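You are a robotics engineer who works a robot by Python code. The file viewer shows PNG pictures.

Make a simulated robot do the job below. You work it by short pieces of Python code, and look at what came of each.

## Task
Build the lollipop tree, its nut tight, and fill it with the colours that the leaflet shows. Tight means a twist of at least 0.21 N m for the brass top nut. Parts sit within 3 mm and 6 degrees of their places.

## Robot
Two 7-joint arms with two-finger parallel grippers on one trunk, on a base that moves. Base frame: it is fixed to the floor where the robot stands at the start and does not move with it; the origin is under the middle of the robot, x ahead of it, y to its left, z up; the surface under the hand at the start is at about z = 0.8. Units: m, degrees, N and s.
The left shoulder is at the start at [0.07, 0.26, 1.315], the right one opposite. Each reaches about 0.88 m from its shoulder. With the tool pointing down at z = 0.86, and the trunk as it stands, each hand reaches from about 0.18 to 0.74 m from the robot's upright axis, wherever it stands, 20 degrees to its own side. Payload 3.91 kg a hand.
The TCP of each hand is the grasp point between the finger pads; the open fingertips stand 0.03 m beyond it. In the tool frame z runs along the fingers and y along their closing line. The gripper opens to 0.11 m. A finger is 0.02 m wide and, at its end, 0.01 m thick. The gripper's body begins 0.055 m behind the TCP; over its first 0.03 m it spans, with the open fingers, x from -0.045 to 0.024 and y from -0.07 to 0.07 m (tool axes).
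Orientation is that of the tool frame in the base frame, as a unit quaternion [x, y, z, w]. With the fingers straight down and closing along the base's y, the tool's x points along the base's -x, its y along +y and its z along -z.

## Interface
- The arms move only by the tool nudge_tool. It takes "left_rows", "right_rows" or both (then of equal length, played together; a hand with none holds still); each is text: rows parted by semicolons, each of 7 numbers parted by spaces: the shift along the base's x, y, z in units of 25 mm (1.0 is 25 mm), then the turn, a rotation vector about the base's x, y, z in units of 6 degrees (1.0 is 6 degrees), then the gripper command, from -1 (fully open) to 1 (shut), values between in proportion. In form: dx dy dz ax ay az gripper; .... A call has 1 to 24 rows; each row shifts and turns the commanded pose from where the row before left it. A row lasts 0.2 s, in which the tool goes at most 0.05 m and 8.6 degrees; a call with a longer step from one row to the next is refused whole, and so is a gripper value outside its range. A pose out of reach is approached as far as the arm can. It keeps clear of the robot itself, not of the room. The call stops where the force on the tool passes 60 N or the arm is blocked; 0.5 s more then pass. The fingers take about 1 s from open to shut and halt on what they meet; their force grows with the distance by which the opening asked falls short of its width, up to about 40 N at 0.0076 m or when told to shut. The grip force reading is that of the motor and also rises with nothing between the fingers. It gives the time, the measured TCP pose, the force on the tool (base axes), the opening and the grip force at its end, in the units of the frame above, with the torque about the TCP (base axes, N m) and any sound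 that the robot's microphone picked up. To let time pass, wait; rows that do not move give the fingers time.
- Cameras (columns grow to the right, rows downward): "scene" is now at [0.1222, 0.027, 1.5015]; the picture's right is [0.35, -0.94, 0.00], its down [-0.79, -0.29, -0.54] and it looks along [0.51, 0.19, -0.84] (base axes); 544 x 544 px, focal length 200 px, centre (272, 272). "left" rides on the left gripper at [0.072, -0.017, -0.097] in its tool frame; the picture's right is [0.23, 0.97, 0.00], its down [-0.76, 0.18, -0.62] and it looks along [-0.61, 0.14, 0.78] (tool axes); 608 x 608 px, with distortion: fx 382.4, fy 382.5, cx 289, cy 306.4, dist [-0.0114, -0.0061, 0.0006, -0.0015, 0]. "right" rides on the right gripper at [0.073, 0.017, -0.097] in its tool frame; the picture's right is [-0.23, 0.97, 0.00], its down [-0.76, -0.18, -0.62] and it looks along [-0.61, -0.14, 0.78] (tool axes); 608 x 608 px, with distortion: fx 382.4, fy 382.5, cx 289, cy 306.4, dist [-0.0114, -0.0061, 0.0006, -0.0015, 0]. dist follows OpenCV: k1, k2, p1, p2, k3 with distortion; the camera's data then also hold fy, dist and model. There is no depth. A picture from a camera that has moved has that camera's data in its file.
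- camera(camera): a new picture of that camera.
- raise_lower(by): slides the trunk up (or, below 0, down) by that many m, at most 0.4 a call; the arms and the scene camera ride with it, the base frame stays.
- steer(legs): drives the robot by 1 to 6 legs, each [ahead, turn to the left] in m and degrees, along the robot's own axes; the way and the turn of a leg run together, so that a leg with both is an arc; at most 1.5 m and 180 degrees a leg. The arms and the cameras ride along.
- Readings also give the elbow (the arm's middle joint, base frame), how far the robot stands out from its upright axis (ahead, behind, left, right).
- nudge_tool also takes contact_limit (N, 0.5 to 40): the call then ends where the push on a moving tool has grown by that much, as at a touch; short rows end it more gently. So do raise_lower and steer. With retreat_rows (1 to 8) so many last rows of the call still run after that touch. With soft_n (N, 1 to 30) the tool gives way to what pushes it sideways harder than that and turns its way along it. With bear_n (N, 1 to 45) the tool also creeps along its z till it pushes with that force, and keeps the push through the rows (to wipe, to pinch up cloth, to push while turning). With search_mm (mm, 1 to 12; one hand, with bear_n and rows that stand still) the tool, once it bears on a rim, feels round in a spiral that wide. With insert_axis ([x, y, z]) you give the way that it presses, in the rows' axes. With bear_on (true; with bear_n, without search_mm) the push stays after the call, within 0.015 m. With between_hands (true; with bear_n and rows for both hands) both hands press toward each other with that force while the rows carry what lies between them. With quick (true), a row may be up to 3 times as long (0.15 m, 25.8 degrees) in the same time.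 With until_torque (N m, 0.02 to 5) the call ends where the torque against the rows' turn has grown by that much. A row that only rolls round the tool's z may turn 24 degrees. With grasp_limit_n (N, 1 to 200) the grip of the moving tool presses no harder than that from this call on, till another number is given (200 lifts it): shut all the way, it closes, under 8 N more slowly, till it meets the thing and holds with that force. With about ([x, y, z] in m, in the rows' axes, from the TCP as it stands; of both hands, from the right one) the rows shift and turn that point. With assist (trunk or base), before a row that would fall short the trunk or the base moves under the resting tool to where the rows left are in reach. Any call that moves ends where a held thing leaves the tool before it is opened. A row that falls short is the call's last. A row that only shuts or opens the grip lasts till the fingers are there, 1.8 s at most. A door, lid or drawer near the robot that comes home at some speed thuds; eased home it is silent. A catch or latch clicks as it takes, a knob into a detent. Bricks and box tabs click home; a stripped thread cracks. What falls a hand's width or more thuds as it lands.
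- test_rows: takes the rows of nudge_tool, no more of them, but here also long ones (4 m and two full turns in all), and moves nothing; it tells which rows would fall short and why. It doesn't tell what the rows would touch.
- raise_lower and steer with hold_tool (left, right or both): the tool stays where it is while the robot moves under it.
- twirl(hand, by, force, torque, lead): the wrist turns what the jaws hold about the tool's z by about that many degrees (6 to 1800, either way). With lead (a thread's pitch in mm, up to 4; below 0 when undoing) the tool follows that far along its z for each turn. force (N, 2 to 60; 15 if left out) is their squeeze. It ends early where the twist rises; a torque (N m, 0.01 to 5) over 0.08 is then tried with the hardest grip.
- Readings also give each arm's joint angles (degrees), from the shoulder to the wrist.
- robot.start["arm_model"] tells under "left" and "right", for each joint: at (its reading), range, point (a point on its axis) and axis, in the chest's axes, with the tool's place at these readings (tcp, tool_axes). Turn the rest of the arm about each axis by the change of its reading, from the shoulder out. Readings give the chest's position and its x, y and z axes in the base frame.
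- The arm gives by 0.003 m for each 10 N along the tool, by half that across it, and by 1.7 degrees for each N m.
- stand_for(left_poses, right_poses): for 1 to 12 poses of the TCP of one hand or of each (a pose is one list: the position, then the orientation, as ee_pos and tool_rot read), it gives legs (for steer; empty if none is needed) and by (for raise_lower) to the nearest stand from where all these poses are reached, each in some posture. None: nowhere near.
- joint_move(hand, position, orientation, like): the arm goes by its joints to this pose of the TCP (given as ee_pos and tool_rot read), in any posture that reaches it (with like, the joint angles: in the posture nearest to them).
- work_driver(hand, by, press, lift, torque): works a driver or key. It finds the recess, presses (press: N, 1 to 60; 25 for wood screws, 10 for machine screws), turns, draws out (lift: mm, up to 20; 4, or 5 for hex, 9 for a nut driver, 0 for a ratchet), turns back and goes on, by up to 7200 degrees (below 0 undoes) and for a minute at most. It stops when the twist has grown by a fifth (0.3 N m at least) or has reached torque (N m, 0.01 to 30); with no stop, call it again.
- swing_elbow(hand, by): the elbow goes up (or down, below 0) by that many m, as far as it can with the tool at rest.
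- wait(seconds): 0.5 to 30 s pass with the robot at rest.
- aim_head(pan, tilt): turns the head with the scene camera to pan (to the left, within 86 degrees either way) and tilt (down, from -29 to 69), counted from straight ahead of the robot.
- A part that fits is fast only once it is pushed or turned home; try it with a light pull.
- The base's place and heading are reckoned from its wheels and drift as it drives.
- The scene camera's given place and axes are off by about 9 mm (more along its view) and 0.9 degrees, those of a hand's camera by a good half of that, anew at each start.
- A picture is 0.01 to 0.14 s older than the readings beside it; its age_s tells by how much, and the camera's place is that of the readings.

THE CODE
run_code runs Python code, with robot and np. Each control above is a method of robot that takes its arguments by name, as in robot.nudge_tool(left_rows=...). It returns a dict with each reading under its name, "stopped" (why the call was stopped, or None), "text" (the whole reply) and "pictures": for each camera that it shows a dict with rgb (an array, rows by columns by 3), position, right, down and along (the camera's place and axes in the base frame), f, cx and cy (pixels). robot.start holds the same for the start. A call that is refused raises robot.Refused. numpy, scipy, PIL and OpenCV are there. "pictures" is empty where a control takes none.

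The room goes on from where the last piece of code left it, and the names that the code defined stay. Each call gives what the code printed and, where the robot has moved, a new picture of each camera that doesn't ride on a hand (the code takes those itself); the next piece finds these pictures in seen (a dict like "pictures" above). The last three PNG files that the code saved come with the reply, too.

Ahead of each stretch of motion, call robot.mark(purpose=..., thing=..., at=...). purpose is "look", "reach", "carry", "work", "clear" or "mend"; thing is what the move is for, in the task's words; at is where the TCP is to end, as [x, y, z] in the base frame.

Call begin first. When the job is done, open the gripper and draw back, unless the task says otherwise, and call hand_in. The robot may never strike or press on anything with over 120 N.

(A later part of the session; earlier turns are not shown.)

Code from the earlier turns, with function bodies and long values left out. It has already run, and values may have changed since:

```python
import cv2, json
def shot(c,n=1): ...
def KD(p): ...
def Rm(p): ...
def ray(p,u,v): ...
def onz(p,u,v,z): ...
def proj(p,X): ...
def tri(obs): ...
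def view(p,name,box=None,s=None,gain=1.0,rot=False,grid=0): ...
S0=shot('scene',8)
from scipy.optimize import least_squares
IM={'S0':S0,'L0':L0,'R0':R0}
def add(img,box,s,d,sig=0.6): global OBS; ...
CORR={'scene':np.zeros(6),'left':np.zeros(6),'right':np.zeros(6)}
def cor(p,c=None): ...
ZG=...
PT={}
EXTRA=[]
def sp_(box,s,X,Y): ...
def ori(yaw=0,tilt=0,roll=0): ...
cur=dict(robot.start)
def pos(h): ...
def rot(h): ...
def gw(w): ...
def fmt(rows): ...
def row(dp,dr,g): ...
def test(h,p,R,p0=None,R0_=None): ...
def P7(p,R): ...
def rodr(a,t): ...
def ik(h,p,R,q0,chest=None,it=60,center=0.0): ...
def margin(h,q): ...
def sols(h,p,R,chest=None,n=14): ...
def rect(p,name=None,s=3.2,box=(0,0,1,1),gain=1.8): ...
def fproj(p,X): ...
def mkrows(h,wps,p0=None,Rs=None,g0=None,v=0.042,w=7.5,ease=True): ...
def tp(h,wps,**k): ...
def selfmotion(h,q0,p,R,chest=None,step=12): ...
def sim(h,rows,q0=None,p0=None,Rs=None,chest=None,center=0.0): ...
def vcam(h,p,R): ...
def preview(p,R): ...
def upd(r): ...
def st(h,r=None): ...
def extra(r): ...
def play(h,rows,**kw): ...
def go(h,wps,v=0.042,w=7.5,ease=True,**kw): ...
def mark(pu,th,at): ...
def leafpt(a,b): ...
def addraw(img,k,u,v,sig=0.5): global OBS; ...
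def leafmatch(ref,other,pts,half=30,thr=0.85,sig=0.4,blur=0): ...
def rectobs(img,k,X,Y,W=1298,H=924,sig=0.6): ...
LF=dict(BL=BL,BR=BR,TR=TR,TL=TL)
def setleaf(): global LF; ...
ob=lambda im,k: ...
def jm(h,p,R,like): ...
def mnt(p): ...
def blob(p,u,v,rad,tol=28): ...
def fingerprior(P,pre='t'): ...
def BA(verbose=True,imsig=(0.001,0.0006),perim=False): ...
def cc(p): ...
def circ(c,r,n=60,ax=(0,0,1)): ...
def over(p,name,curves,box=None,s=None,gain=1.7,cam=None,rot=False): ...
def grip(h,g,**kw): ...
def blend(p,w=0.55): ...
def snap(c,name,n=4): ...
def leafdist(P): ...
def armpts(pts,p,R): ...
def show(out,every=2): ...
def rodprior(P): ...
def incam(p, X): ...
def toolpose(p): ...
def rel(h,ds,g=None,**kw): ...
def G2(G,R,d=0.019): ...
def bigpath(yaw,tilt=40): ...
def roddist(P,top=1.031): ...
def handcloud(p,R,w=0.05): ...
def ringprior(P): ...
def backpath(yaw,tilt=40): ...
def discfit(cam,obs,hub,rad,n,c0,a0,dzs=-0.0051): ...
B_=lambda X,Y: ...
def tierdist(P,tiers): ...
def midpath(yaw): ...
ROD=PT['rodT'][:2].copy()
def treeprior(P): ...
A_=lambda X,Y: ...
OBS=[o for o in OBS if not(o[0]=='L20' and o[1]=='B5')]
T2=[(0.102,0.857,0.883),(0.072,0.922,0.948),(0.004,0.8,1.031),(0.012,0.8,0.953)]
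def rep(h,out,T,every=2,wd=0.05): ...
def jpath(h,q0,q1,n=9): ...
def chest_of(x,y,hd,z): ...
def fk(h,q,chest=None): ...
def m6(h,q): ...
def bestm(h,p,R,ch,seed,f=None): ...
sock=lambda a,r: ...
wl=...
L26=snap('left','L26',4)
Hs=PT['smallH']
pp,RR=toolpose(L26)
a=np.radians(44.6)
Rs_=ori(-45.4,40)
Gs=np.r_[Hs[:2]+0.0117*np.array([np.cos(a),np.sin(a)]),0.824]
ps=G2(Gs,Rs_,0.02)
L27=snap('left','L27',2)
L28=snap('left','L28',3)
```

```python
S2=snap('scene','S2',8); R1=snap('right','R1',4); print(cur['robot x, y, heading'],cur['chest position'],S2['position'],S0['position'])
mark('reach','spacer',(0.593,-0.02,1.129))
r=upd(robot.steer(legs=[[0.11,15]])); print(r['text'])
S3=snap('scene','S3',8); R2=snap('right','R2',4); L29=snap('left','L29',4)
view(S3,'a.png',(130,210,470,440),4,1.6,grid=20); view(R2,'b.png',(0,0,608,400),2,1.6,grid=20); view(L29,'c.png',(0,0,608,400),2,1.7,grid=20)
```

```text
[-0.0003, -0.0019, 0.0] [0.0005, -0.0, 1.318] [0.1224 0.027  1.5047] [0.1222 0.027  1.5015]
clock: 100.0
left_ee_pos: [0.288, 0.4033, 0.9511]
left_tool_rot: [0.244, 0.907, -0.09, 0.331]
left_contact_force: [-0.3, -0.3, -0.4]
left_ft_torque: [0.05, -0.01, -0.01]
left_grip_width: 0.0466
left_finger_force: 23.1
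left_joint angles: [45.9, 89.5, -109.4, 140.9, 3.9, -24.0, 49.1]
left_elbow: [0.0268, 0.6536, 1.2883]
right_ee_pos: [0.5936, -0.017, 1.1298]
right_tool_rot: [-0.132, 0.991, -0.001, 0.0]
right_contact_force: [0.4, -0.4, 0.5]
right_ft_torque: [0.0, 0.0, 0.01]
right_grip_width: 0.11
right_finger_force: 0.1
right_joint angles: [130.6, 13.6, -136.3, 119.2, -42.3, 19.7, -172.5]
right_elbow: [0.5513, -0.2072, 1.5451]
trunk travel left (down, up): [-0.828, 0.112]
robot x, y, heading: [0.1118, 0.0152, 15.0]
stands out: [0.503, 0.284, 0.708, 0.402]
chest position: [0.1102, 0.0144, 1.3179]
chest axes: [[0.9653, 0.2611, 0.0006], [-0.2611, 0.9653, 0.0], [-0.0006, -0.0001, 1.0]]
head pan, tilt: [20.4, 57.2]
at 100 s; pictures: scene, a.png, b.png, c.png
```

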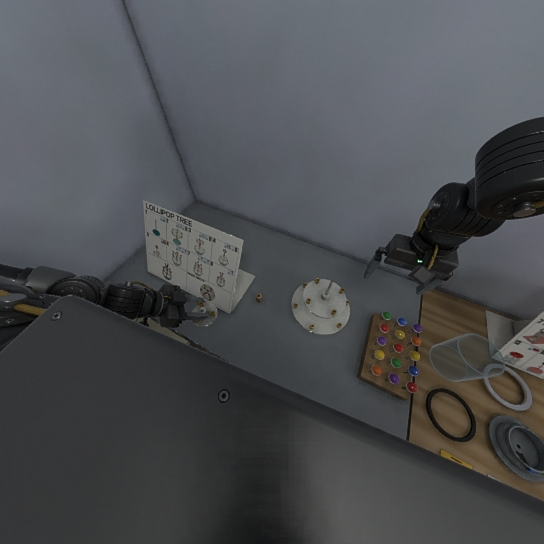

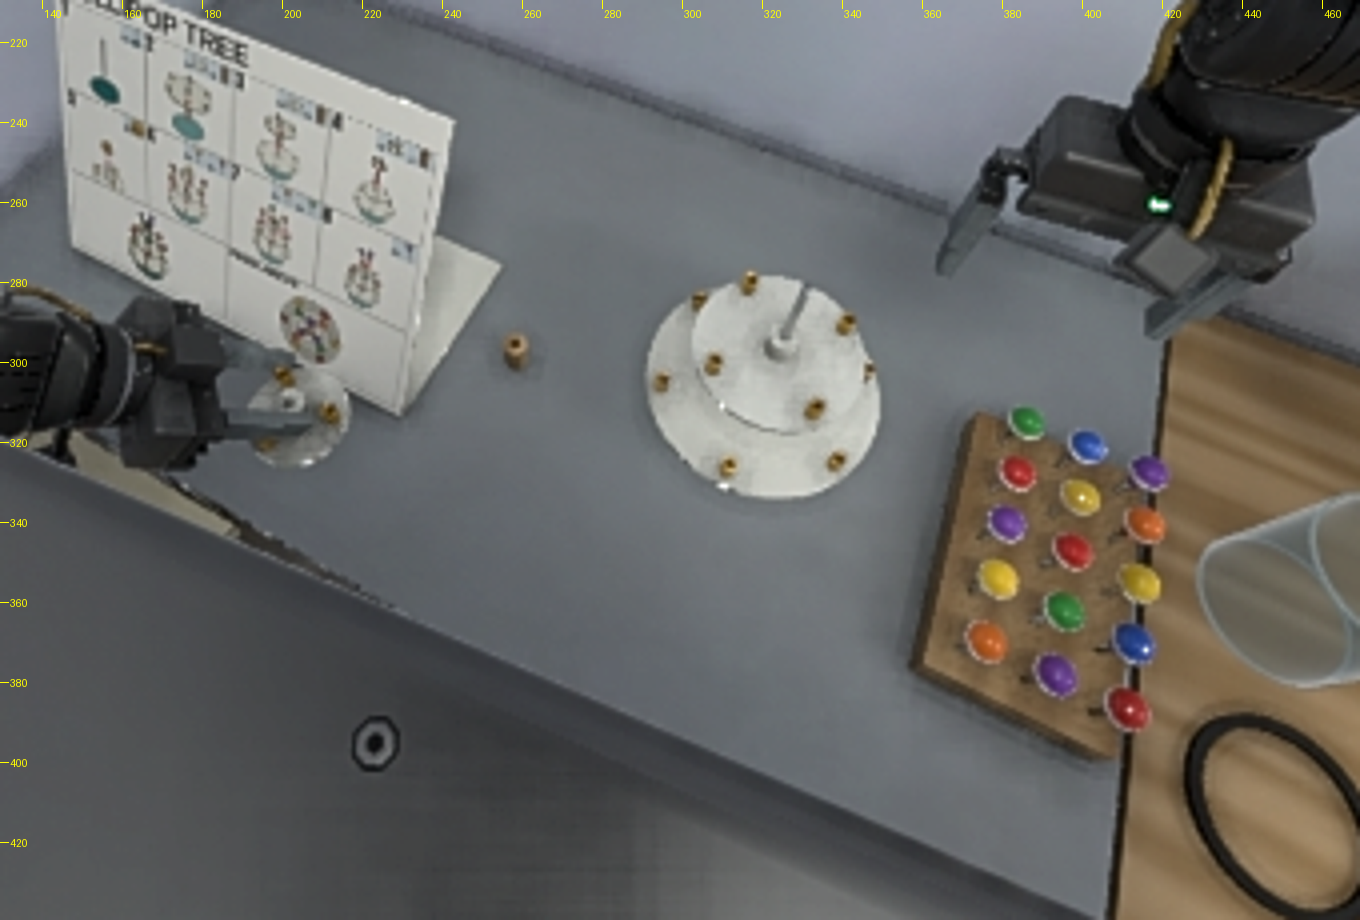

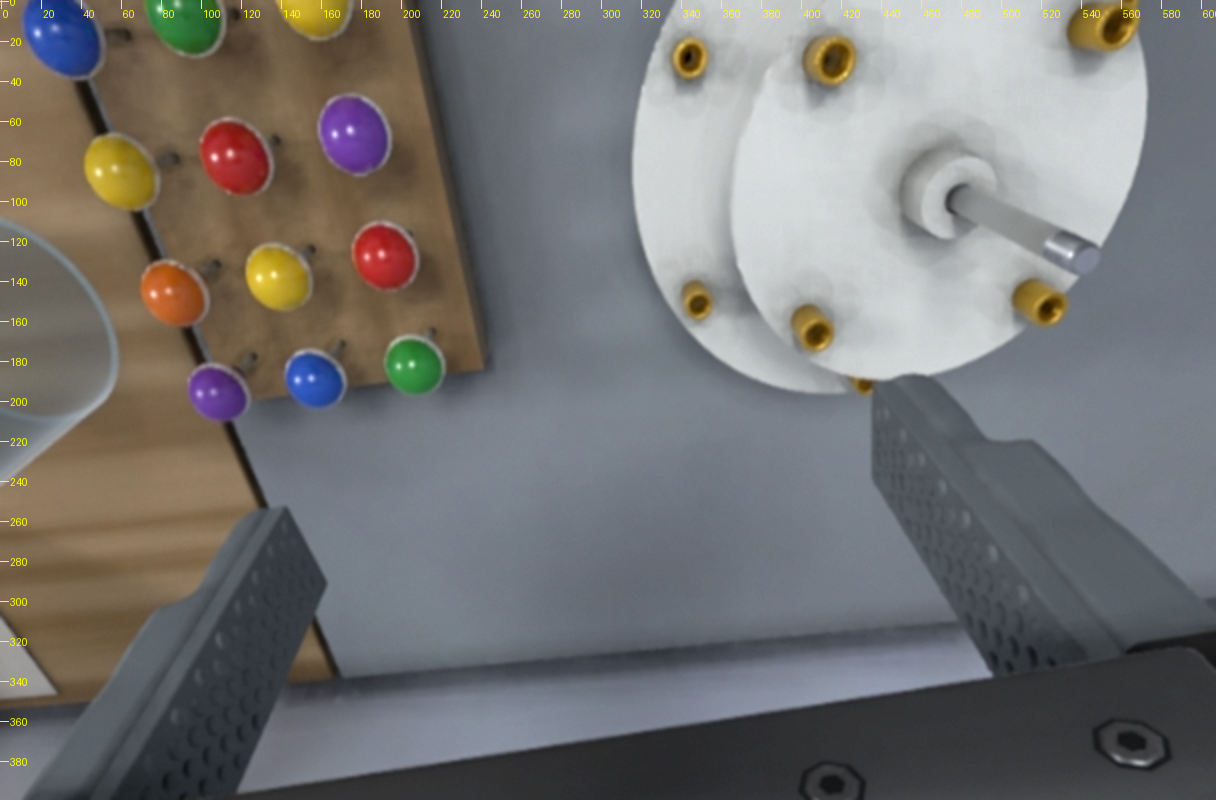

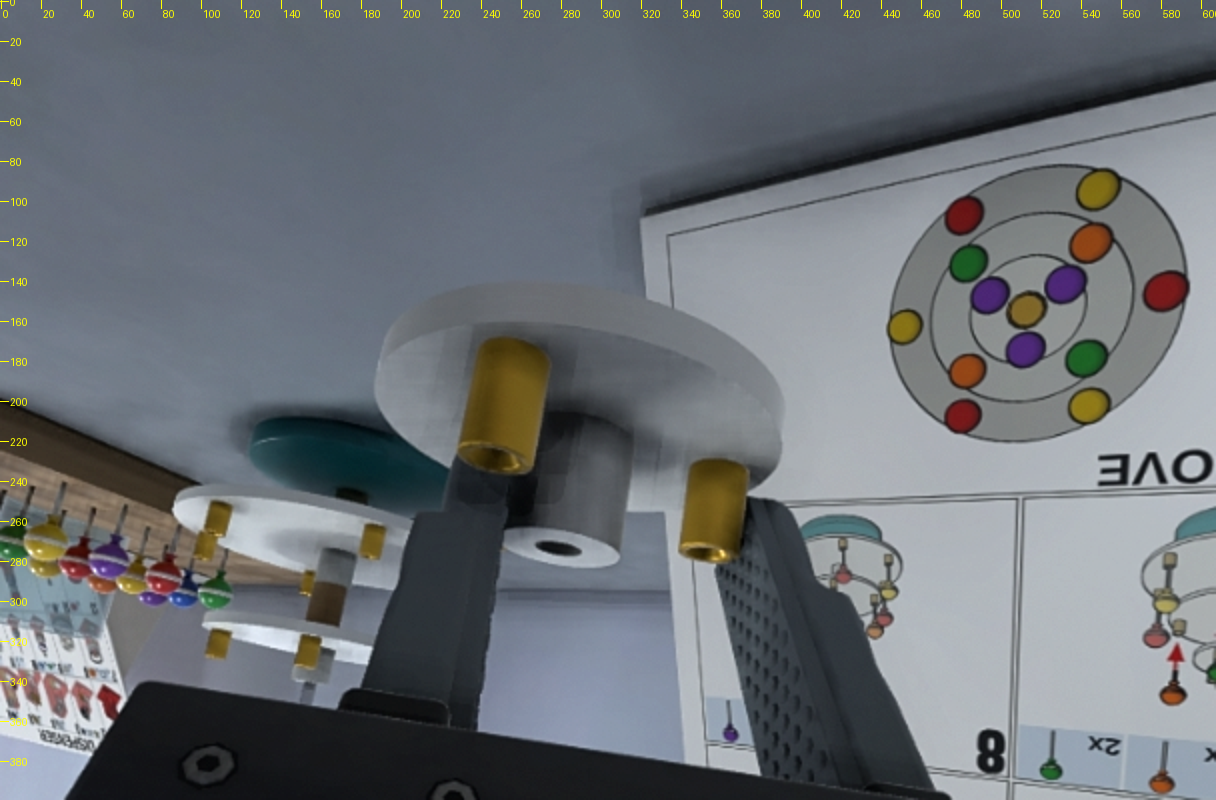

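```python
view(R2,'a.png',(30,30,260,310),5,1.6,grid=10); view(R2,'b.png',(310,0,600,260),5,1.6,grid=10); view(S3,'c.png',(245,265,435,400),8,1.6,grid=10)
```

```text
at 100 s; pictures: a.png, b.png, c.png
```

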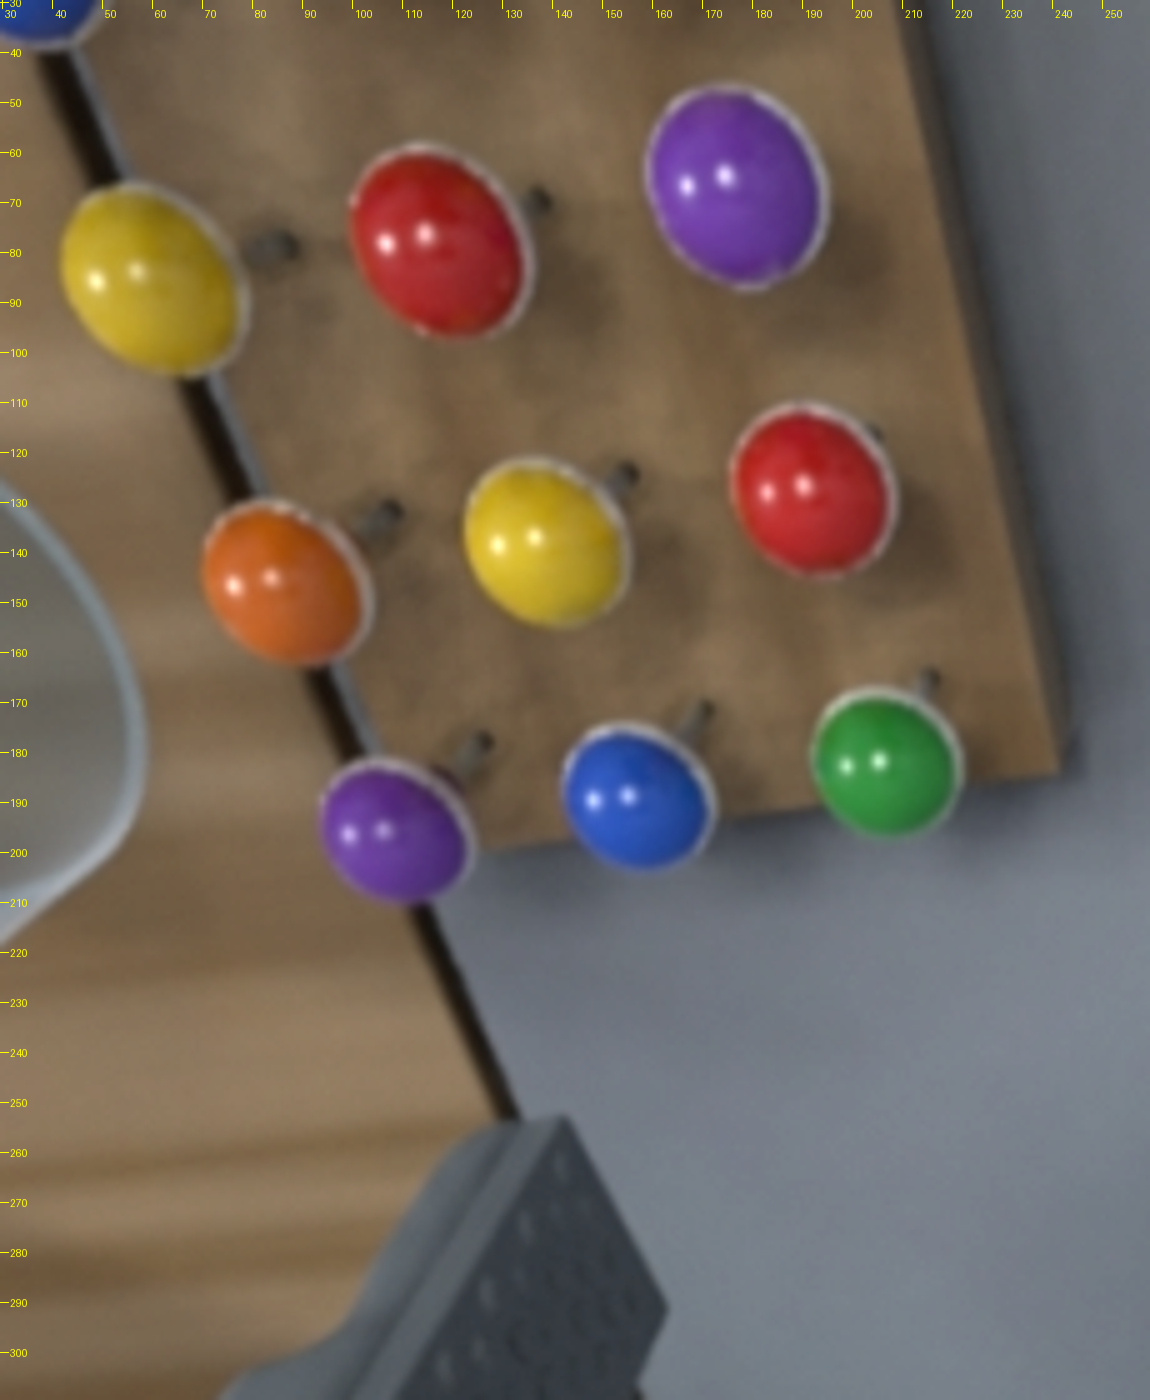

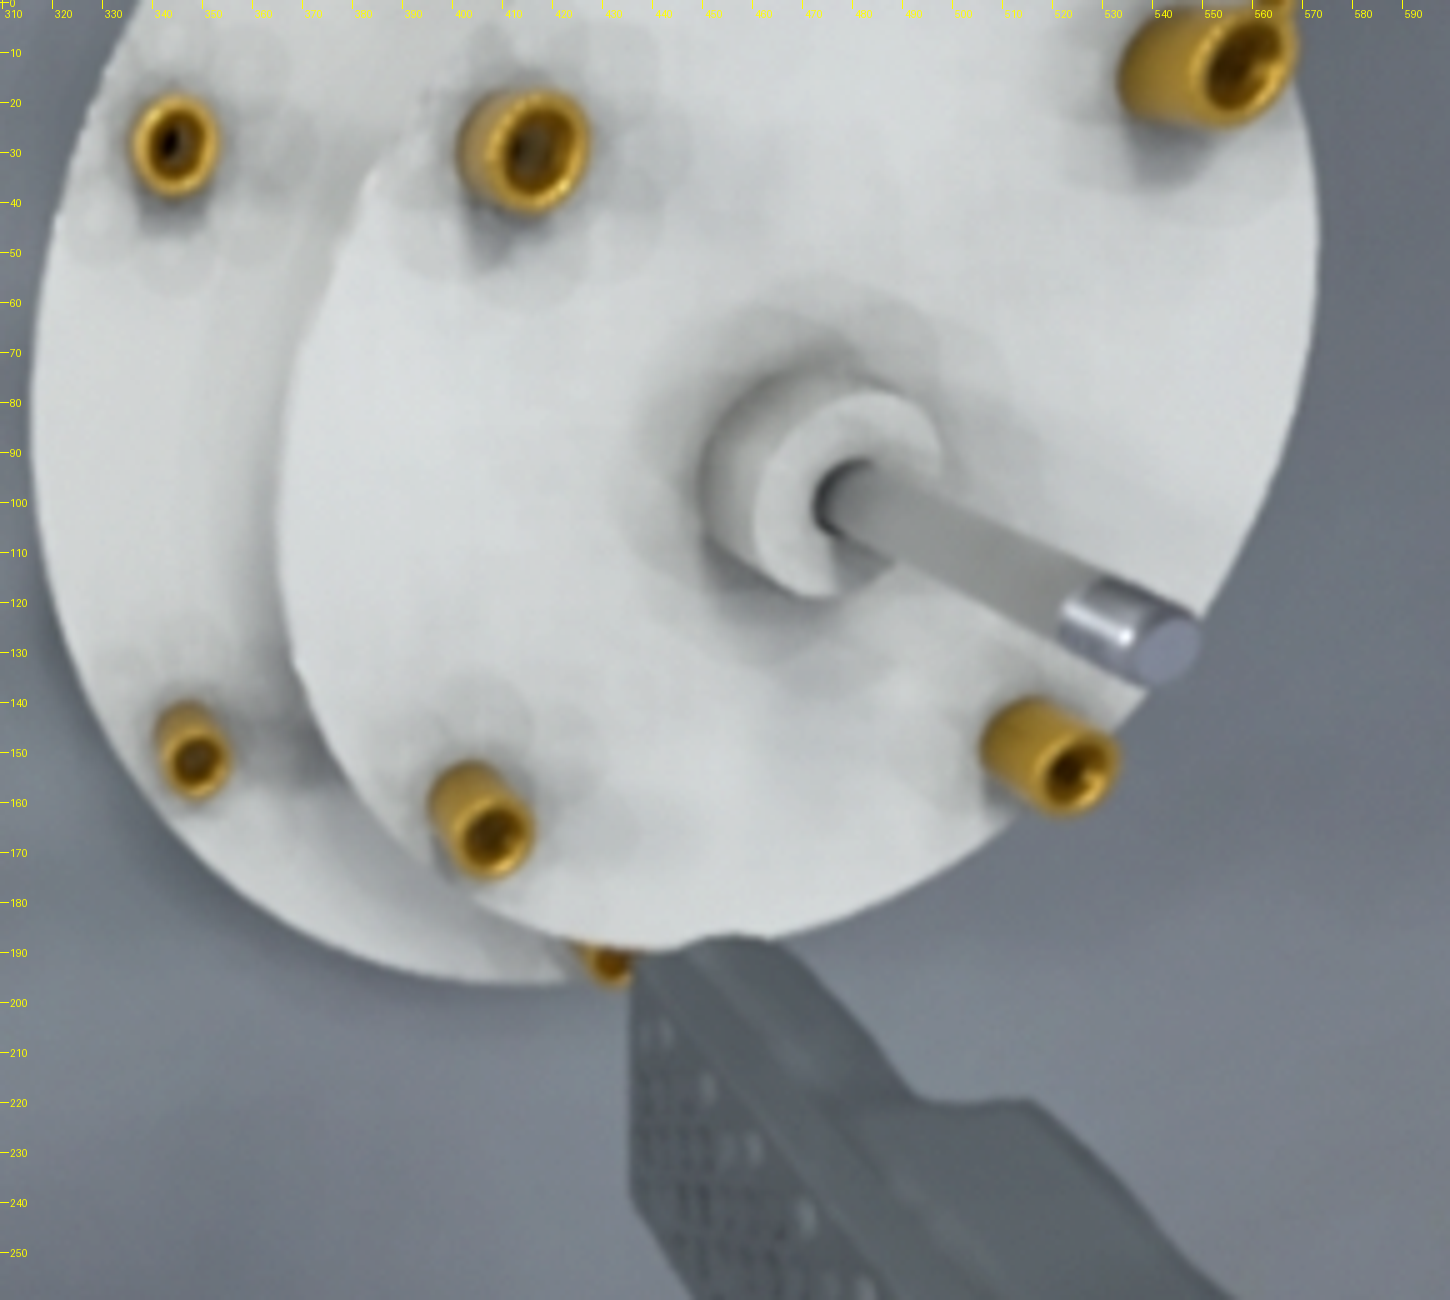

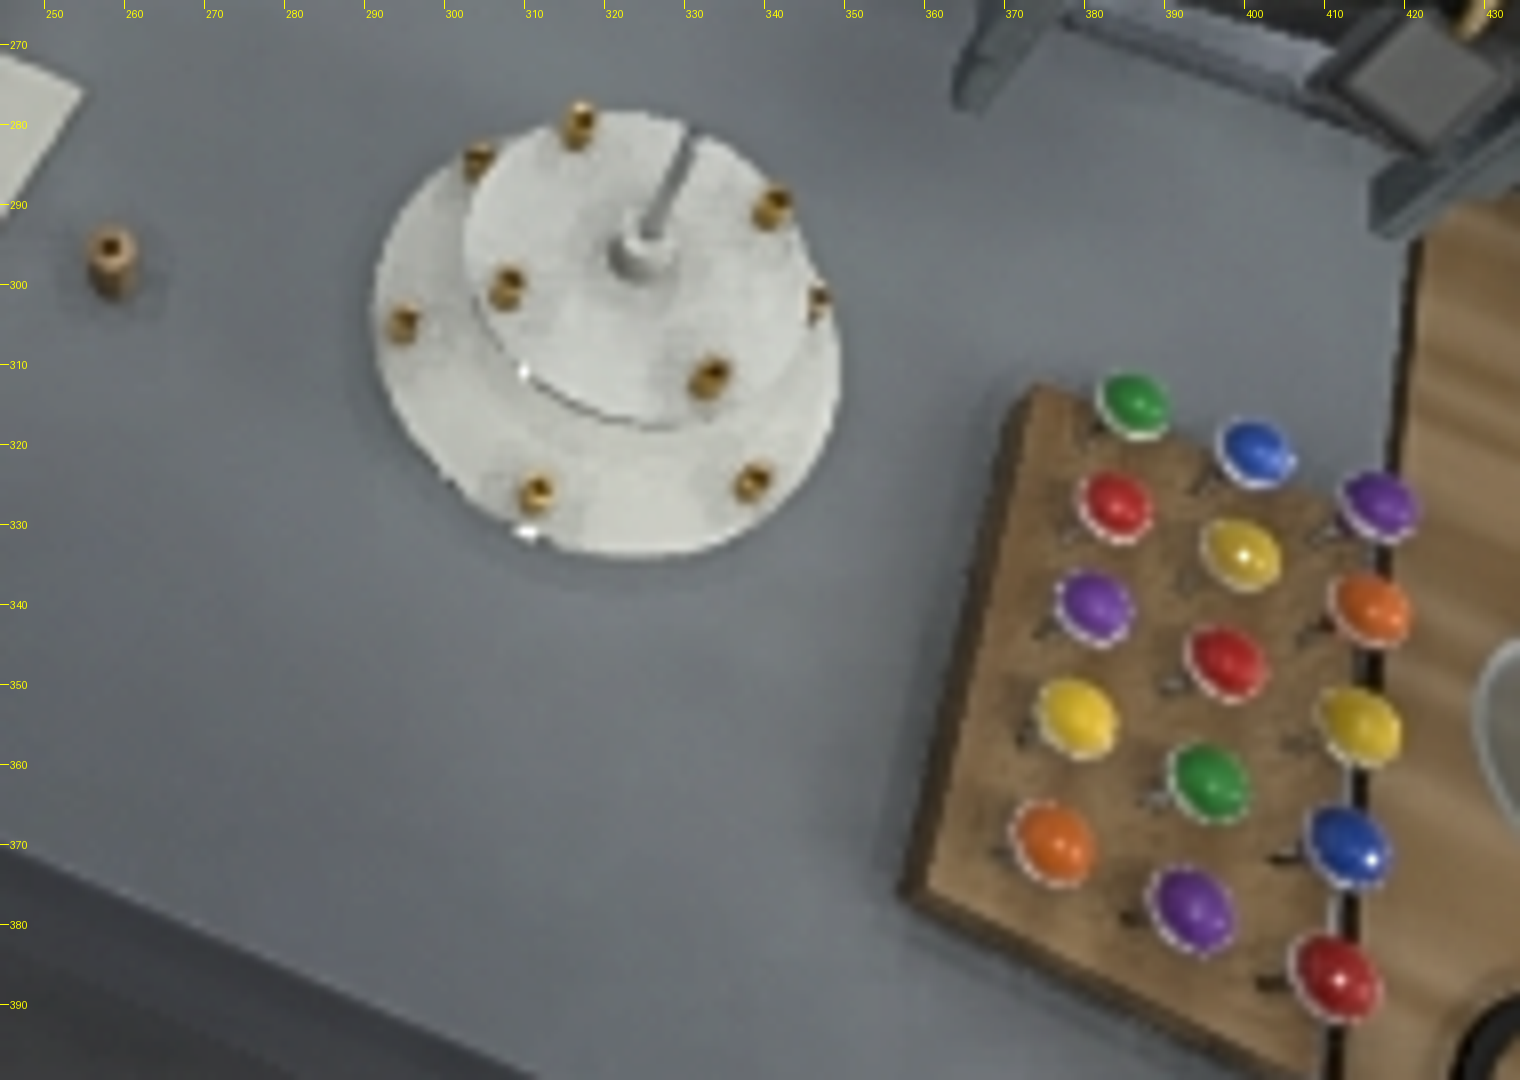

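```python
for k,p in IM.items(): p['ep']=1 if k in('S3','R2','L29','TL','TR') else 0
add('R2',(30,30),5,{'l20':(737,186),'l21':(443,241),'l22':(155,279),'l30':(814,489),'l31':(548,541),'l32':(288,582),'l40':(886,761),'l41':(639,795),'l42':(397,831),'blkFL':(1063,772)},0.5)
add('R2',(310,0),5,{'B4':(175,145),'B5':(196,764),'M2':(539,151),'M3':(493,836),'M0':(1077,773),'M1':(1244,62),'rodT':(1168,650),'rodX2':(847,494)},0.4)
add('S3',(245,265),8,{'spA':(111,247),'foot':(85,93),'M0':(583,120),'M1':(511,282),'M2':(714,372),'M3':(778,202),'B2':(406,320),'B3':(538,489),'B4':(758,477),'l40':(1134,405),'l41':(1255,453),'l42':(1379,505),'l30':(1115,507),'l31':(1242,554),'l32':(1370,609),'l20':(1095,606),'l21':(1226,663),'l22':(1360,726),'l10':(1078,718),'l11':(1209,782),'l12':(1348,846),'l00':(1053,843),'l01':(1191,909),'l02':(1335,977)},0.4)
for k,(X,Y) in {'fd0':(905,327),'fd60':(963,416),'fd120':(1089,406),'fd180':(1166,291),'fd240':(1098,189),'fd300':(964,215),'fdc':(1026,310)}.items(): addraw('L29',k,*blob(L29,X/2-.5,Y/2-.5,14,22),0.4)
add('L29',(0,0),2,{'fcBR':(668,235),'l10':(45,541),'l20':(108,559),'l30':(163,577),'l40':(215,593)},0.7)
add('TR',(30,30),5,{'uA':(565,1114),'uB':(669,1308)},0.7); add('TR',(310,0),5,{'uC':(630,952),'uD':(630,1195)},0.7)
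for k,X in zip('ABCD',((.01,-.055,.03),(-.01,-.055,.03),(.01,.055,.03),(-.01,.055,.03))): PT['u'+k]=np.array(X,float)
for i in range(4): PT['M%d'%i]=np.r_[sock(54.2+90*i,0.0589),0.947]
PT['rodX2']=np.r_[ROD,0.952]
EXTRA[:]=[fingerprior,lambda P:fingerprior(P,'u'),rodprior,ringprior,treeprior]
DR=np.zeros(3)
def BA(verbose=True,imsig=(0.0008,0.0005),perim=False,nfev=12):
    global DR
    names=sorted({o[1] for o in OBS}); ims=sorted({o[0] for o in OBS})
    for n in names:
        if n not in PT:
            oo=[(cor(IM[o[0]]),o[2],o[3]) for o in OBS if o[1]==n]
            PT[n]=tri(oo)[0] if len(oo)>1 else onz(*oo[0],0.83)
    cams=['scene','left','right']; ni=len(ims)
    x0=np.concatenate([CORR[c] for c in cams]+[IM[i].get('own',np.zeros(6)) for i in ims]+[PT[n] for n in names]+[DR]); o0=18+6*ni
    idx={n:i for i,n in enumerate(names)}
    byim={i:[o for o in OBS if o[0]==i] for i in ims}
    pre={i:(Rm(IM[i]),np.array(IM[i]['position']),*KD(IM[i]),[idx[o[1]] for o in byim[i]],np.array([[o[2],o[3]] for o in byim[i]]),np.array([o[4] for o in byim[i]])[:,None]) for i in ims}
    sg=np.array([[1e-4]*6 if i in('TL','TR') else [imsig[0]]*3+[imsig[1]]*3 for i in ims]); c0=np.array([.5,.1,0])
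    def res(x,split=False):
        X=x[o0:-3].reshape(-1,3); r=[]; det=[]; Xo=(X-c0-[x[-3],x[-2],0])@rodr([0,0,1],x[-1])+c0
        for j,i in enumerate(ims):
            c=x[6*cams.index(IM[i]['name']):][:6]+x[18+6*j:24+6*j]; R,t,K,D,ii,uv,sig=pre[i]
            C=((X if IM[i].get('ep',1) else Xo)[ii]-t-R@c[3:])@(R@cv2.Rodrigues(c[:3].copy())[0]); a=C[:,0]/C[:,2]; b=C[:,1]/C[:,2]; r2=a*a+b*b; k=1+D[0]*r2+D[1]*r2*r2
            e=np.c_[K[0,0]*(a*k+2*D[2]*a*b+D[3]*(r2+2*a*a))+K[0,2],K[1,1]*(b*k+D[2]*(r2+2*b*b)+2*D[3]*a*b)+K[1,2]]-uv
            if split: det+= [(i,o[1],ee) for o,ee in zip(byim[i],e)]
            r.append((e/sig).ravel())
        if split: return det
        r.append(x[0:6]/np.array([.015,.015,.015,.007,.007,.012])); r.append(x[-3:]/[.008,.008,.015])
        for k in (1,2): r.append(x[6*k:6*k+6]/np.array([.008,.008,.008,.005,.005,.009]))
        r.append((x[18:o0].reshape(-1,6)/sg).ravel())
        for g in ZG:
            z=np.array([X[idx[n],2] for n in g if n in idx])
            if len(z)>1: r.append((z-z.mean())/0.0003)
        Pd={n:X[idx[n]] for n in names}
        for f in EXTRA: r.append(np.atleast_1d(f(Pd)))
        r.append((X[:,2]-0.8)/1.0)
        return np.concatenate(r)
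    s=least_squares(res,x0,loss='soft_l1',f_scale=2,x_scale=0.001,max_nfev=nfev,ftol=1e-4)
    for k,c in enumerate(cams): CORR[c]=s.x[6*k:6*k+6]
    for n in names: PT[n]=s.x[o0+3*idx[n]:o0+3*idx[n]+3]
    for j,i in enumerate(ims): IM[i]['own']=s.x[18+6*j:24+6*j]
    DR=s.x[-3:]
    cov=np.linalg.inv(s.jac.T@s.jac); sd=np.sqrt(np.diag(cov))
    for k,c in enumerate(cams): print(c,np.degrees(CORR[c][:3]).round(2),(CORR[c][3:]*1e3).round(1),'sd',np.degrees(sd[6*k:6*k+3]).round(2),(sd[6*k+3:6*k+6]*1e3).round(1))
    det=res(s.x,True); print('drift',(DR[:2]*1e3).round(1),np.degrees(DR[2]).round(2),'rms %.2f'%np.sqrt(np.mean([e@e for _,_,e in det])/2),[(i,n,e.round(1)) for i,n,e in det if np.hypot(*e)>1.2])
    if perim:
        for i in ims:
            if IM[i].get('ep',1) and i[0]!='T': print(i,'own',(Rm(IM[i])@IM[i]['own'][3:]*1e3).round(1),np.degrees(IM[i]['own'][:3]).round(2))
    if verbose:
        for n in (names if verbose is True else verbose): print(n,PT[n].round(4),(sd[o0+3*idx[n]:][:3]*1e3).round(1))
import time; t0=time.time()
BA(['spA','rodT','rodX2','B0','M0','nutT','l00','l40','uA','uD'],perim=True); print(time.time()-t0)
def angs():
    c=PT['rodT']; print({k:round(float(np.degrees(np.arctan2(*(PT[k]-c)[1::-1]))%360),1) for k in PT if k[0] in 'BMS' and k[1:].isdigit() and any(o[1]==k for o in OBS)})
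angs(); ROD=PT['rodT'][:2].copy()
for k in list(PT):
    if k[0]=='f' and k!='foot' and not any(o[1]==k for o in OBS): del PT[k]
c0=np.array([.5,.1,0]); LF={k:(v-c0)@rodr([0,0,1],DR[2]).T+c0+[DR[0],DR[1],0] for k,v in LF.items()}; print(LF)
```

```text
scene [ 1.26 -0.06 -0.6 ] [  1.1  -2.3 -12.5] sd [0.14 0.13 0.07] [1.9 1.8 1.1]
left [-0.65 -0.24  0.04] [ -7.6  -2.1 -12.6] sd [0.06 0.06 0.05] [0.4 0.6 0.4]
right [ 0.38  0.02 -0.23] [ 1.   3.7 -0.7] sd [0.1  0.11 0.08] [0.6 0.7 0.9]
drift [-0.3  0.5] 0.06 rms 0.22 [('L6', 'm1', array([1.2, 0.8])), ('R0', 'blkFL', array([1.6, 0.6])), ('R0', 'rodB', array([-1. , -0.8]))]
L29 own [-0.3  0.3 -0.7] [-0.    0.01 -0.03]
R2 own [-0.1 -0.4 -0.1] [ 0.03 -0.02 -0.  ]
S3 own [0.3 0.  0.1] [ 0.02  0.01 -0.01]
spA [0.4735 0.3151 0.8345] [0.7 0.6 0.7]
rodT [0.5629 0.1055 1.0307] [0.6 0.5 0.7]
rodX2 [0.5629 0.1055 0.9499] [0.7 0.6 1.1]
B0 [0.6514 0.1203 0.8815] [0.7 0.6 0.8]
M0 [0.5977 0.1534 0.9451] [0.7 0.7 0.9]
nutT [0.6074 0.5447 0.8182] [1.5 6.1 1.8]
l00 [ 0.4698 -0.1246  0.8795] [0.9 0.8 0.8]
l40 [ 0.653  -0.0928  0.8796] [0.8 0.7 0.8]
uA [ 0.0096 -0.0556  0.0296] [0.5 0.6 0.9]
uD [-0.0097  0.0556  0.0296] [0.5 0.5 0.9]
5.352330923080444
{'B0': 9.5, 'B2': 129.6, 'B3': 189.6, 'B4': 249.7, 'B5': 309.5, 'M0': 54.0, 'M1': 144.1, 'M2': 234.1, 'M3': 324.0}
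{'BL': array([0.2994, 0.7805, 0.8037]), 'BR': array([0.3617, 0.3648, 0.8049]), 'TR': array([0.5093, 0.3852, 1.0659]), 'TL': array([0.4461, 0.7994, 1.063 ])}
at 100 s; pictures: none, as the robot has not moved
```

```python
SA=PT['spA']; Ra=ori(58,40); pa=G2(np.r_[SA[:2],0.823],Ra,0.018); pi_=np.array([0.40,0.12,1.05]); Ri=ori(58,35)
for seed in ([105,5,-120,130,-45,-30,150],[90,5,-100,130,-60,-30,140]):
    qi,e,_=ik('right',pi_,Ri,seed); print('right',qi.round(0),e); rep('right',jpath('right',cur['right_joint angles'],qi,13),T2,2,0.11)
    wr=[(pa-Ra.apply([0,0,0.06])+[-0.005,0,0.02],Ra),(pa,Ra)]; print(' then'); o=sim('right',mkrows('right',wr,p0=pi_,Rs=Ri),q0=qi,p0=pi_,Rs=Ri); rep('right',o,T2)
    pT=G2(np.r_[ROD,1.066],Ra,0.018); w=[(pa+[0,-0.005,0.06],Ra),((0.48,0.24,1.03),Ra),((0.52,0.16,1.09),Ra),(pT,Ra),(pT-[0,0,0.09],Ra)]; print(' back'); rep('right',sim('right',mkrows('right',w,p0=pa,Rs=Ra),q0=o[-1][0],p0=pa,Rs=Ra),T2,2,0.022)
```

```text
right [ 124.  -22. -144.  143.   -8.  -53.  171.] 0.04362093619098974
[ 0.594 -0.018  1.13 ] [ 131.   14. -136.  119.  -42.   20. -172.] elb [ 0.55 -0.21  1.54] leaf arm 0.434 hand 0.345 tree arm 0.210 hand 0.089 0
[0.58  0.014 1.106] [ 130.    8. -138.  123.  -37.    8. -115.] elb [ 0.55 -0.17  1.54] leaf arm 0.397 hand 0.305 tree arm 0.172 hand 0.074 0
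[0.557 0.044 1.085] [ 129.    2. -139.  127.  -31.   -5.  -58.] elb [ 0.54 -0.13  1.54] leaf arm 0.365 hand 0.277 tree arm 0.141 hand 0.073 0
[0.527 0.069 1.068] [ 128.   -4. -140.  131.  -25.  -17.   -1.] elb [ 0.53 -0.09  1.53] leaf arm 0.341 hand 0.250 tree arm 0.125 hand 0.060 0
[0.493 0.089 1.057] [ 126.  -10. -142.  135.  -20.  -29.   56.] elb [ 0.52 -0.05  1.52] leaf arm 0.328 hand 0.219 tree arm 0.127 hand 0.060 0
[0.457 0.102 1.05 ] [ 125.  -16. -143.  139.  -14.  -41.  114.] elb [ 0.51 -0.02  1.51] leaf arm 0.325 hand 0.236 tree arm 0.145 hand 0.045 0
[0.422 0.109 1.048] [ 124.  -22. -144.  143.   -8.  -53.  171.] elb [0.49 0.01 1.49] leaf arm 0.332 hand 0.240 tree arm 0.172 hand 0.065 0
 then
[0.404 0.133 1.037] [ 121.  -22. -144.  139.  -11.  -53.  171.] elb [0.5  0.01 1.47] leaf arm 0.310 hand 0.220 tree arm 0.183 hand 0.078 0.0441
[0.418 0.185 0.987] [ 107.  -22. -138.  125.  -27.  -50.  171.] elb [0.53 0.02 1.39] leaf arm 0.247 hand 0.156 tree arm 0.139 hand 0.055 0.036
[0.432 0.237 0.937] [  91.  -22. -128.  110.  -47.  -50.  171.] elb [0.53 0.03 1.3 ] leaf arm 0.185 hand 0.095 tree arm 0.117 hand 0.043 0.0036
[0.449 0.282 0.883] [  81.  -22. -131.   94.  -36.  -48.  154.] elb [0.53 0.03 1.25] leaf arm 0.132 hand 0.055 tree arm 0.108 hand 0.036 0.0
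[0.467 0.305 0.837] [  74.  -22. -134.   81.  -27.  -44.  141.] elb [0.51 0.02 1.2 ] leaf arm 0.110 hand 0.034 tree arm 0.097 hand 0.024 0.0
 back
[0.467 0.304 0.857] [  76.  -21. -131.   84.  -30.  -44.  143.] elb [0.52 0.02 1.22] leaf arm 0.111 hand 0.041 tree arm 0.101 hand 0.030 0.0
[0.471 0.284 0.933] [  85.  -17. -122.   98.  -43.  -46.  153.] elb [0.55 0.01 1.27] leaf arm 0.134 hand 0.065 tree arm 0.117 hand 0.043 0.0
[0.478 0.251 1.005] [  93.  -13. -115.  111.  -55.  -45.  164.] elb [ 0.57 -0.02  1.33] leaf arm 0.176 hand 0.093 tree arm 0.137 hand 0.066 0.0
[0.5   0.201 1.059] [ 101.   -5. -111.  122.  -59.  -42.  169.] elb [ 0.59 -0.06  1.38] leaf arm 0.230 hand 0.146 tree arm 0.129 hand 0.063 0.0
[0.532 0.139 1.087] [ 104.    8. -110.  131.  -56.  -40.  163.] elb [ 0.61 -0.15  1.4 ] leaf arm 0.294 hand 0.211 tree arm 0.120 hand 0.037 0.0
[0.557 0.096 1.05 ] [  96.   19. -112.  131.  -50.  -44.  147.] elb [ 0.62 -0.22  1.35] leaf arm 0.331 hand 0.258 tree arm 0.089 hand 0.007 0.0
[0.557 0.096 0.99 ] [  86.   21. -113.  126.  -42.  -49.  132.] elb [ 0.62 -0.23  1.28] leaf arm 0.328 hand 0.252 tree arm 0.054 hand 0.007 0.0
right [ 124.  -22. -144.  143.   -8.  -53.  171.] 0.043620936190989716
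[ 0.594 -0.018  1.13 ] [ 131.   14. -136.  119.  -42.   20. -172.] elb [ 0.55 -0.21  1.54] leaf arm 0.434 hand 0.345 tree arm 0.210 hand 0.089 0
[0.58  0.014 1.106] [ 130.    8. -138.  123.  -37.    8. -115.] elb [ 0.55 -0.17  1.54] leaf arm 0.397 hand 0.305 tree arm 0.172 hand 0.074 0
[0.557 0.044 1.085] [ 129.    2. -139.  127.  -31.   -5.  -58.] elb [ 0.54 -0.13  1.54] leaf arm 0.365 hand 0.277 tree arm 0.141 hand 0.073 0
[0.527 0.069 1.068] [ 128.   -4. -140.  131.  -25.  -17.   -1.] elb [ 0.53 -0.09  1.53] leaf arm 0.341 hand 0.250 tree arm 0.125 hand 0.060 0
[0.493 0.089 1.057] [ 126.  -10. -142.  135.  -20.  -29.   56.] elb [ 0.52 -0.05  1.52] leaf arm 0.328 hand 0.219 tree arm 0.127 hand 0.060 0
[0.457 0.102 1.05 ] [ 125.  -16. -143.  139.  -14.  -41.  114.] elb [ 0.51 -0.02  1.51] leaf arm 0.325 hand 0.236 tree arm 0.145 hand 0.045 0
[0.422 0.109 1.048] [ 124.  -22. -144.  143.   -8.  -53.  171.] elb [0.49 0.01 1.49] leaf arm 0.332 hand 0.240 tree arm 0.172 hand 0.065 0
 then
[0.404 0.133 1.037] [ 121.  -22. -144.  139.  -11.  -53.  171.] elb [0.5  0.01 1.47] leaf arm 0.310 hand 0.220 tree arm 0.183 hand 0.078 0.0441
[0.418 0.185 0.987] [ 107.  -22. -138.  125.  -27.  -50.  171.] elb [0.53 0.02 1.39] leaf arm 0.247 hand 0.156 tree arm 0.139 hand 0.055 0.036
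[0.432 0.237 0.937] [  91.  -22. -128.  110.  -47.  -50.  171.] elb [0.53 0.03 1.3 ] leaf arm 0.185 hand 0.095 tree arm 0.117 hand 0.043 0.0036
[0.449 0.282 0.883] [  81.  -22. -131.   94.  -36.  -48.  154.] elb [0.53 0.03 1.25] leaf arm 0.132 hand 0.055 tree arm 0.108 hand 0.036 0.0
[0.467 0.305 0.837] [  74.  -22. -134.   81.  -27.  -44.  141.] elb [0.51 0.02 1.2 ] leaf arm 0.110 hand 0.034 tree arm 0.097 hand 0.024 0.0
 back
[0.467 0.304 0.857] [  76.  -21. -131.   84.  -30.  -44.  143.] elb [0.52 0.02 1.22] leaf arm 0.111 hand 0.041 tree arm 0.101 hand 0.030 0.0
[0.471 0.284 0.933] [  85.  -17. -122.   98.  -43.  -46.  153.] elb [0.55 0.01 1.27] leaf arm 0.134 hand 0.065 tree arm 0.117 hand 0.043 0.0
[0.478 0.251 1.005] [  93.  -13. -115.  111.  -55.  -45.  164.] elb [ 0.57 -0.02  1.33] leaf arm 0.176 hand 0.093 tree arm 0.137 hand 0.066 0.0
[0.5   0.201 1.059] [ 101.   -5. -111.  122.  -59.  -42.  169.] elb [ 0.59 -0.06  1.38] leaf arm 0.230 hand 0.146 tree arm 0.129 hand 0.063 0.0
[0.532 0.139 1.087] [ 104.    8. -110.  131.  -56.  -40.  163.] elb [ 0.61 -0.15  1.4 ] leaf arm 0.294 hand 0.211 tree arm 0.120 hand 0.037 0.0
[0.557 0.096 1.05 ] [  96.   19. -112.  131.  -50.  -44.  147.] elb [ 0.62 -0.22  1.35] leaf arm 0.331 hand 0.258 tree arm 0.089 hand 0.007 0.0
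[0.557 0.096 0.99 ] [  86.   21. -113.  126.  -42.  -49.  132.] elb [ 0.62 -0.23  1.28] leaf arm 0.328 hand 0.252 tree arm 0.054 hand 0.007 0.0
at 100 s; pictures: none, as the robot has not moved
```

```python
for yaw,tilt in ((85,18),(95,15)):
    Ra=ori(yaw,tilt); pa=G2(np.r_[SA[:2],0.825],Ra,0.018); pi_=np.array([0.46,0.20,1.09]); Ri=Ra
    qi,e,_=ik('right',pi_,Ri,[105,-5,-120,110,-55,-15,130]); print('right',qi.round(0),e); rep('right',jpath('right',cur['right_joint angles'],qi,13),T2,2,0.11)
    wr=[(pa-Ra.apply([0,0,0.06])+[-0.005,0,0.02],Ra),(pa,Ra)]; print(' then'); o=sim('right',mkrows('right',wr,p0=pi_,Rs=Ri),q0=qi,p0=pi_,Rs=Ri); rep('right',o,T2)
    pT=G2(np.r_[ROD,1.068],Ra,0.018); w=[(pa+[0,-0.005,0.06],Ra),((0.48,0.25,1.03),Ra),((0.52,0.17,1.095),Ra),(pT,Ra),(pT-[0,0,0.092],Ra)]; print(' back'); rep('right',sim('right',mkrows('right',w,p0=pa,Rs=Ra),q0=o[-1][0],p0=pa,Rs=Ra),T2,3,0.022)
```

```text
right [ 110.   -6. -107.  115.  -53.   -4.  141.] 3.714674541219055e-07
[ 0.594 -0.018  1.13 ] [ 131.   14. -136.  119.  -42.   20. -172.] elb [ 0.55 -0.21  1.54] leaf arm 0.434 hand 0.345 tree arm 0.210 hand 0.089 0
[0.584 0.018 1.119] [ 127.   10. -131.  118.  -44.   16. -120.] elb [ 0.56 -0.18  1.53] leaf arm 0.395 hand 0.306 tree arm 0.180 hand 0.079 0
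[0.568 0.056 1.108] [ 124.    7. -126.  118.  -46.   12.  -68.] elb [ 0.57 -0.16  1.51] leaf arm 0.357 hand 0.269 tree arm 0.156 hand 0.078 0
[0.547 0.093 1.1  ] [ 120.    4. -122.  117.  -48.    8.  -16.] elb [ 0.57 -0.13  1.5 ] leaf arm 0.319 hand 0.238 tree arm 0.140 hand 0.060 0
[0.522 0.13  1.093] [ 117.    1. -117.  116.  -50.    4.   36.] elb [ 0.57 -0.11  1.48] leaf arm 0.284 hand 0.183 tree arm 0.138 hand 0.039 0
[0.493 0.166 1.09 ] [ 113.   -2. -112.  116.  -52.    0.   88.] elb [ 0.57 -0.08  1.46] leaf arm 0.254 hand 0.161 tree arm 0.151 hand 0.101 0
[0.46 0.2  1.09] [ 110.   -6. -107.  115.  -53.   -4.  141.] elb [ 0.57 -0.06  1.44] leaf arm 0.231 hand 0.171 tree arm 0.176 hand 0.095 0
 then
[0.461 0.209 1.073] [ 108.   -7. -108.  112.  -53.   -5.  139.] elb [ 0.57 -0.05  1.42] leaf arm 0.217 hand 0.158 tree arm 0.168 hand 0.104 0.0001
[0.463 0.246 1.004] [  99.  -13. -114.  101.  -50.   -8.  133.] elb [ 0.56 -0.02  1.36] leaf arm 0.165 hand 0.113 tree arm 0.149 hand 0.065 0.0
[0.466 0.283 0.935] [  90.  -19. -120.   87.  -45.   -9.  126.] elb [0.54 0.02 1.31] leaf arm 0.119 hand 0.070 tree arm 0.124 hand 0.030 0.0
[0.471 0.305 0.861] [  78.  -22. -122.   71.  -44.   -9.  114.] elb [0.52 0.03 1.23] leaf arm 0.099 hand 0.041 tree arm 0.109 hand 0.013 0.0
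[0.473 0.31  0.842] [  73.  -22. -120.   65.  -45.  -11.  108.] elb [0.51 0.03 1.21] leaf arm 0.098 hand 0.035 tree arm 0.105 hand 0.000 0.0
 back
[0.473 0.308 0.862] [  76.  -21. -118.   69.  -47.  -11.  110.] elb [0.52 0.02 1.22] leaf arm 0.097 hand 0.038 tree arm 0.111 hand 0.015 0.0001
[0.477 0.273 0.977] [  89.  -14. -108.   90.  -57.  -11.  122.] elb [ 0.56 -0.01  1.3 ] leaf arm 0.133 hand 0.084 tree arm 0.137 hand 0.065 0.0
[0.503 0.204 1.067] [  99.   -1. -101.  107.  -63.   -6.  128.] elb [ 0.6  -0.08  1.37] leaf arm 0.214 hand 0.158 tree arm 0.140 hand 0.082 0.0
[0.558 0.108 1.086] [ 101.   16. -101.  116.  -63.   -3.  121.] elb [ 0.62 -0.19  1.38] leaf arm 0.315 hand 0.258 tree arm 0.123 hand 0.024 0.0
[0.562 0.1   0.993] [  91.   16. -107.  112.  -58.  -13.  112.] elb [ 0.62 -0.2   1.31] leaf arm 0.311 hand 0.252 tree arm 0.037 hand 0.007 0.0002
right [ 110.   -6. -108.  112.  -52.    2.  129.] 5.589958313083867e-07
[ 0.594 -0.018  1.13 ] [ 131.   14. -136.  119.  -42.   20. -172.] elb [ 0.55 -0.21  1.54] leaf arm 0.434 hand 0.345 tree arm 0.210 hand 0.089 0
[0.584 0.019 1.12 ] [ 127.   10. -132.  118.  -44.   17. -122.] elb [ 0.56 -0.18  1.53] leaf arm 0.395 hand 0.307 tree arm 0.181 hand 0.078 0
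[0.568 0.056 1.11 ] [ 124.    7. -127.  117.  -46.   14.  -72.] elb [ 0.56 -0.15  1.51] leaf arm 0.357 hand 0.269 tree arm 0.157 hand 0.079 0
[0.547 0.094 1.102] [ 121.    4. -122.  116.  -47.   11.  -22.] elb [ 0.57 -0.13  1.5 ] leaf arm 0.318 hand 0.233 tree arm 0.142 hand 0.060 0
[0.522 0.131 1.095] [ 117.    0. -117.  114.  -49.    8.   29.] elb [ 0.57 -0.11  1.48] leaf arm 0.283 hand 0.182 tree arm 0.140 hand 0.038 0
[0.493 0.166 1.091] [ 114.   -3. -112.  113.  -51.    5.   79.] elb [ 0.57 -0.08  1.46] leaf arm 0.252 hand 0.155 tree arm 0.152 hand 0.095 0
[0.46 0.2  1.09] [ 110.   -6. -108.  112.  -52.    2.  129.] elb [ 0.57 -0.06  1.44] leaf arm 0.228 hand 0.163 tree arm 0.176 hand 0.104 0
 then
[0.461 0.21  1.073] [ 108.   -8. -109.  109.  -52.    1.  128.] elb [ 0.57 -0.05  1.43] leaf arm 0.213 hand 0.153 tree arm 0.169 hand 0.099 0.0001
[0.465 0.248 1.005] [ 100.  -14. -115.   98.  -49.   -1.  122.] elb [ 0.56 -0.01  1.37] leaf arm 0.159 hand 0.104 tree arm 0.151 hand 0.053 0.0
[0.469 0.286 0.936] [  92.  -21. -121.   83.  -45.   -1.  115.] elb [0.54 0.02 1.31] leaf arm 0.113 hand 0.065 tree arm 0.128 hand 0.036 0.0
[0.473 0.307 0.862] [  75.  -22. -116.   65.  -51.   -6.   98.] elb [0.52 0.03 1.22] leaf arm 0.096 hand 0.044 tree arm 0.111 hand 0.014 0.0001
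[0.474 0.31  0.842] [  69.  -22. -111.   59.  -54.  -10.   90.] elb [0.5  0.03 1.19] leaf arm 0.096 hand 0.039 tree arm 0.108 hand 0.006 0.0001
 back
[0.474 0.309 0.862] [  72.  -21. -109.   62.  -56.  -10.   92.] elb [0.51 0.02 1.2 ] leaf arm 0.094 hand 0.042 tree arm 0.113 hand 0.016 0.0002
[0.477 0.273 0.977] [ 83. -13. -99.  85. -68. -10. 106.] elb [ 0.56 -0.01  1.27] leaf arm 0.129 hand 0.079 tree arm 0.138 hand 0.060 0.0
[0.503 0.205 1.067] [ 92.  -2. -91. 102. -75.  -5. 113.] elb [ 0.6  -0.08  1.33] leaf arm 0.210 hand 0.162 tree arm 0.141 hand 0.083 0.0
[0.559 0.108 1.086] [ 93.  15. -89. 112. -76.  -1. 107.] elb [ 0.62 -0.19  1.34] leaf arm 0.312 hand 0.263 tree arm 0.124 hand 0.024 0.0
[0.563 0.101 0.993] [ 83.  16. -95. 107. -71. -11.  99.] elb [ 0.62 -0.19  1.27] leaf arm 0.307 hand 0.259 tree arm 0.035 hand 0.007 0.0002
at 100 s; pictures: none, as the robot has not moved
```

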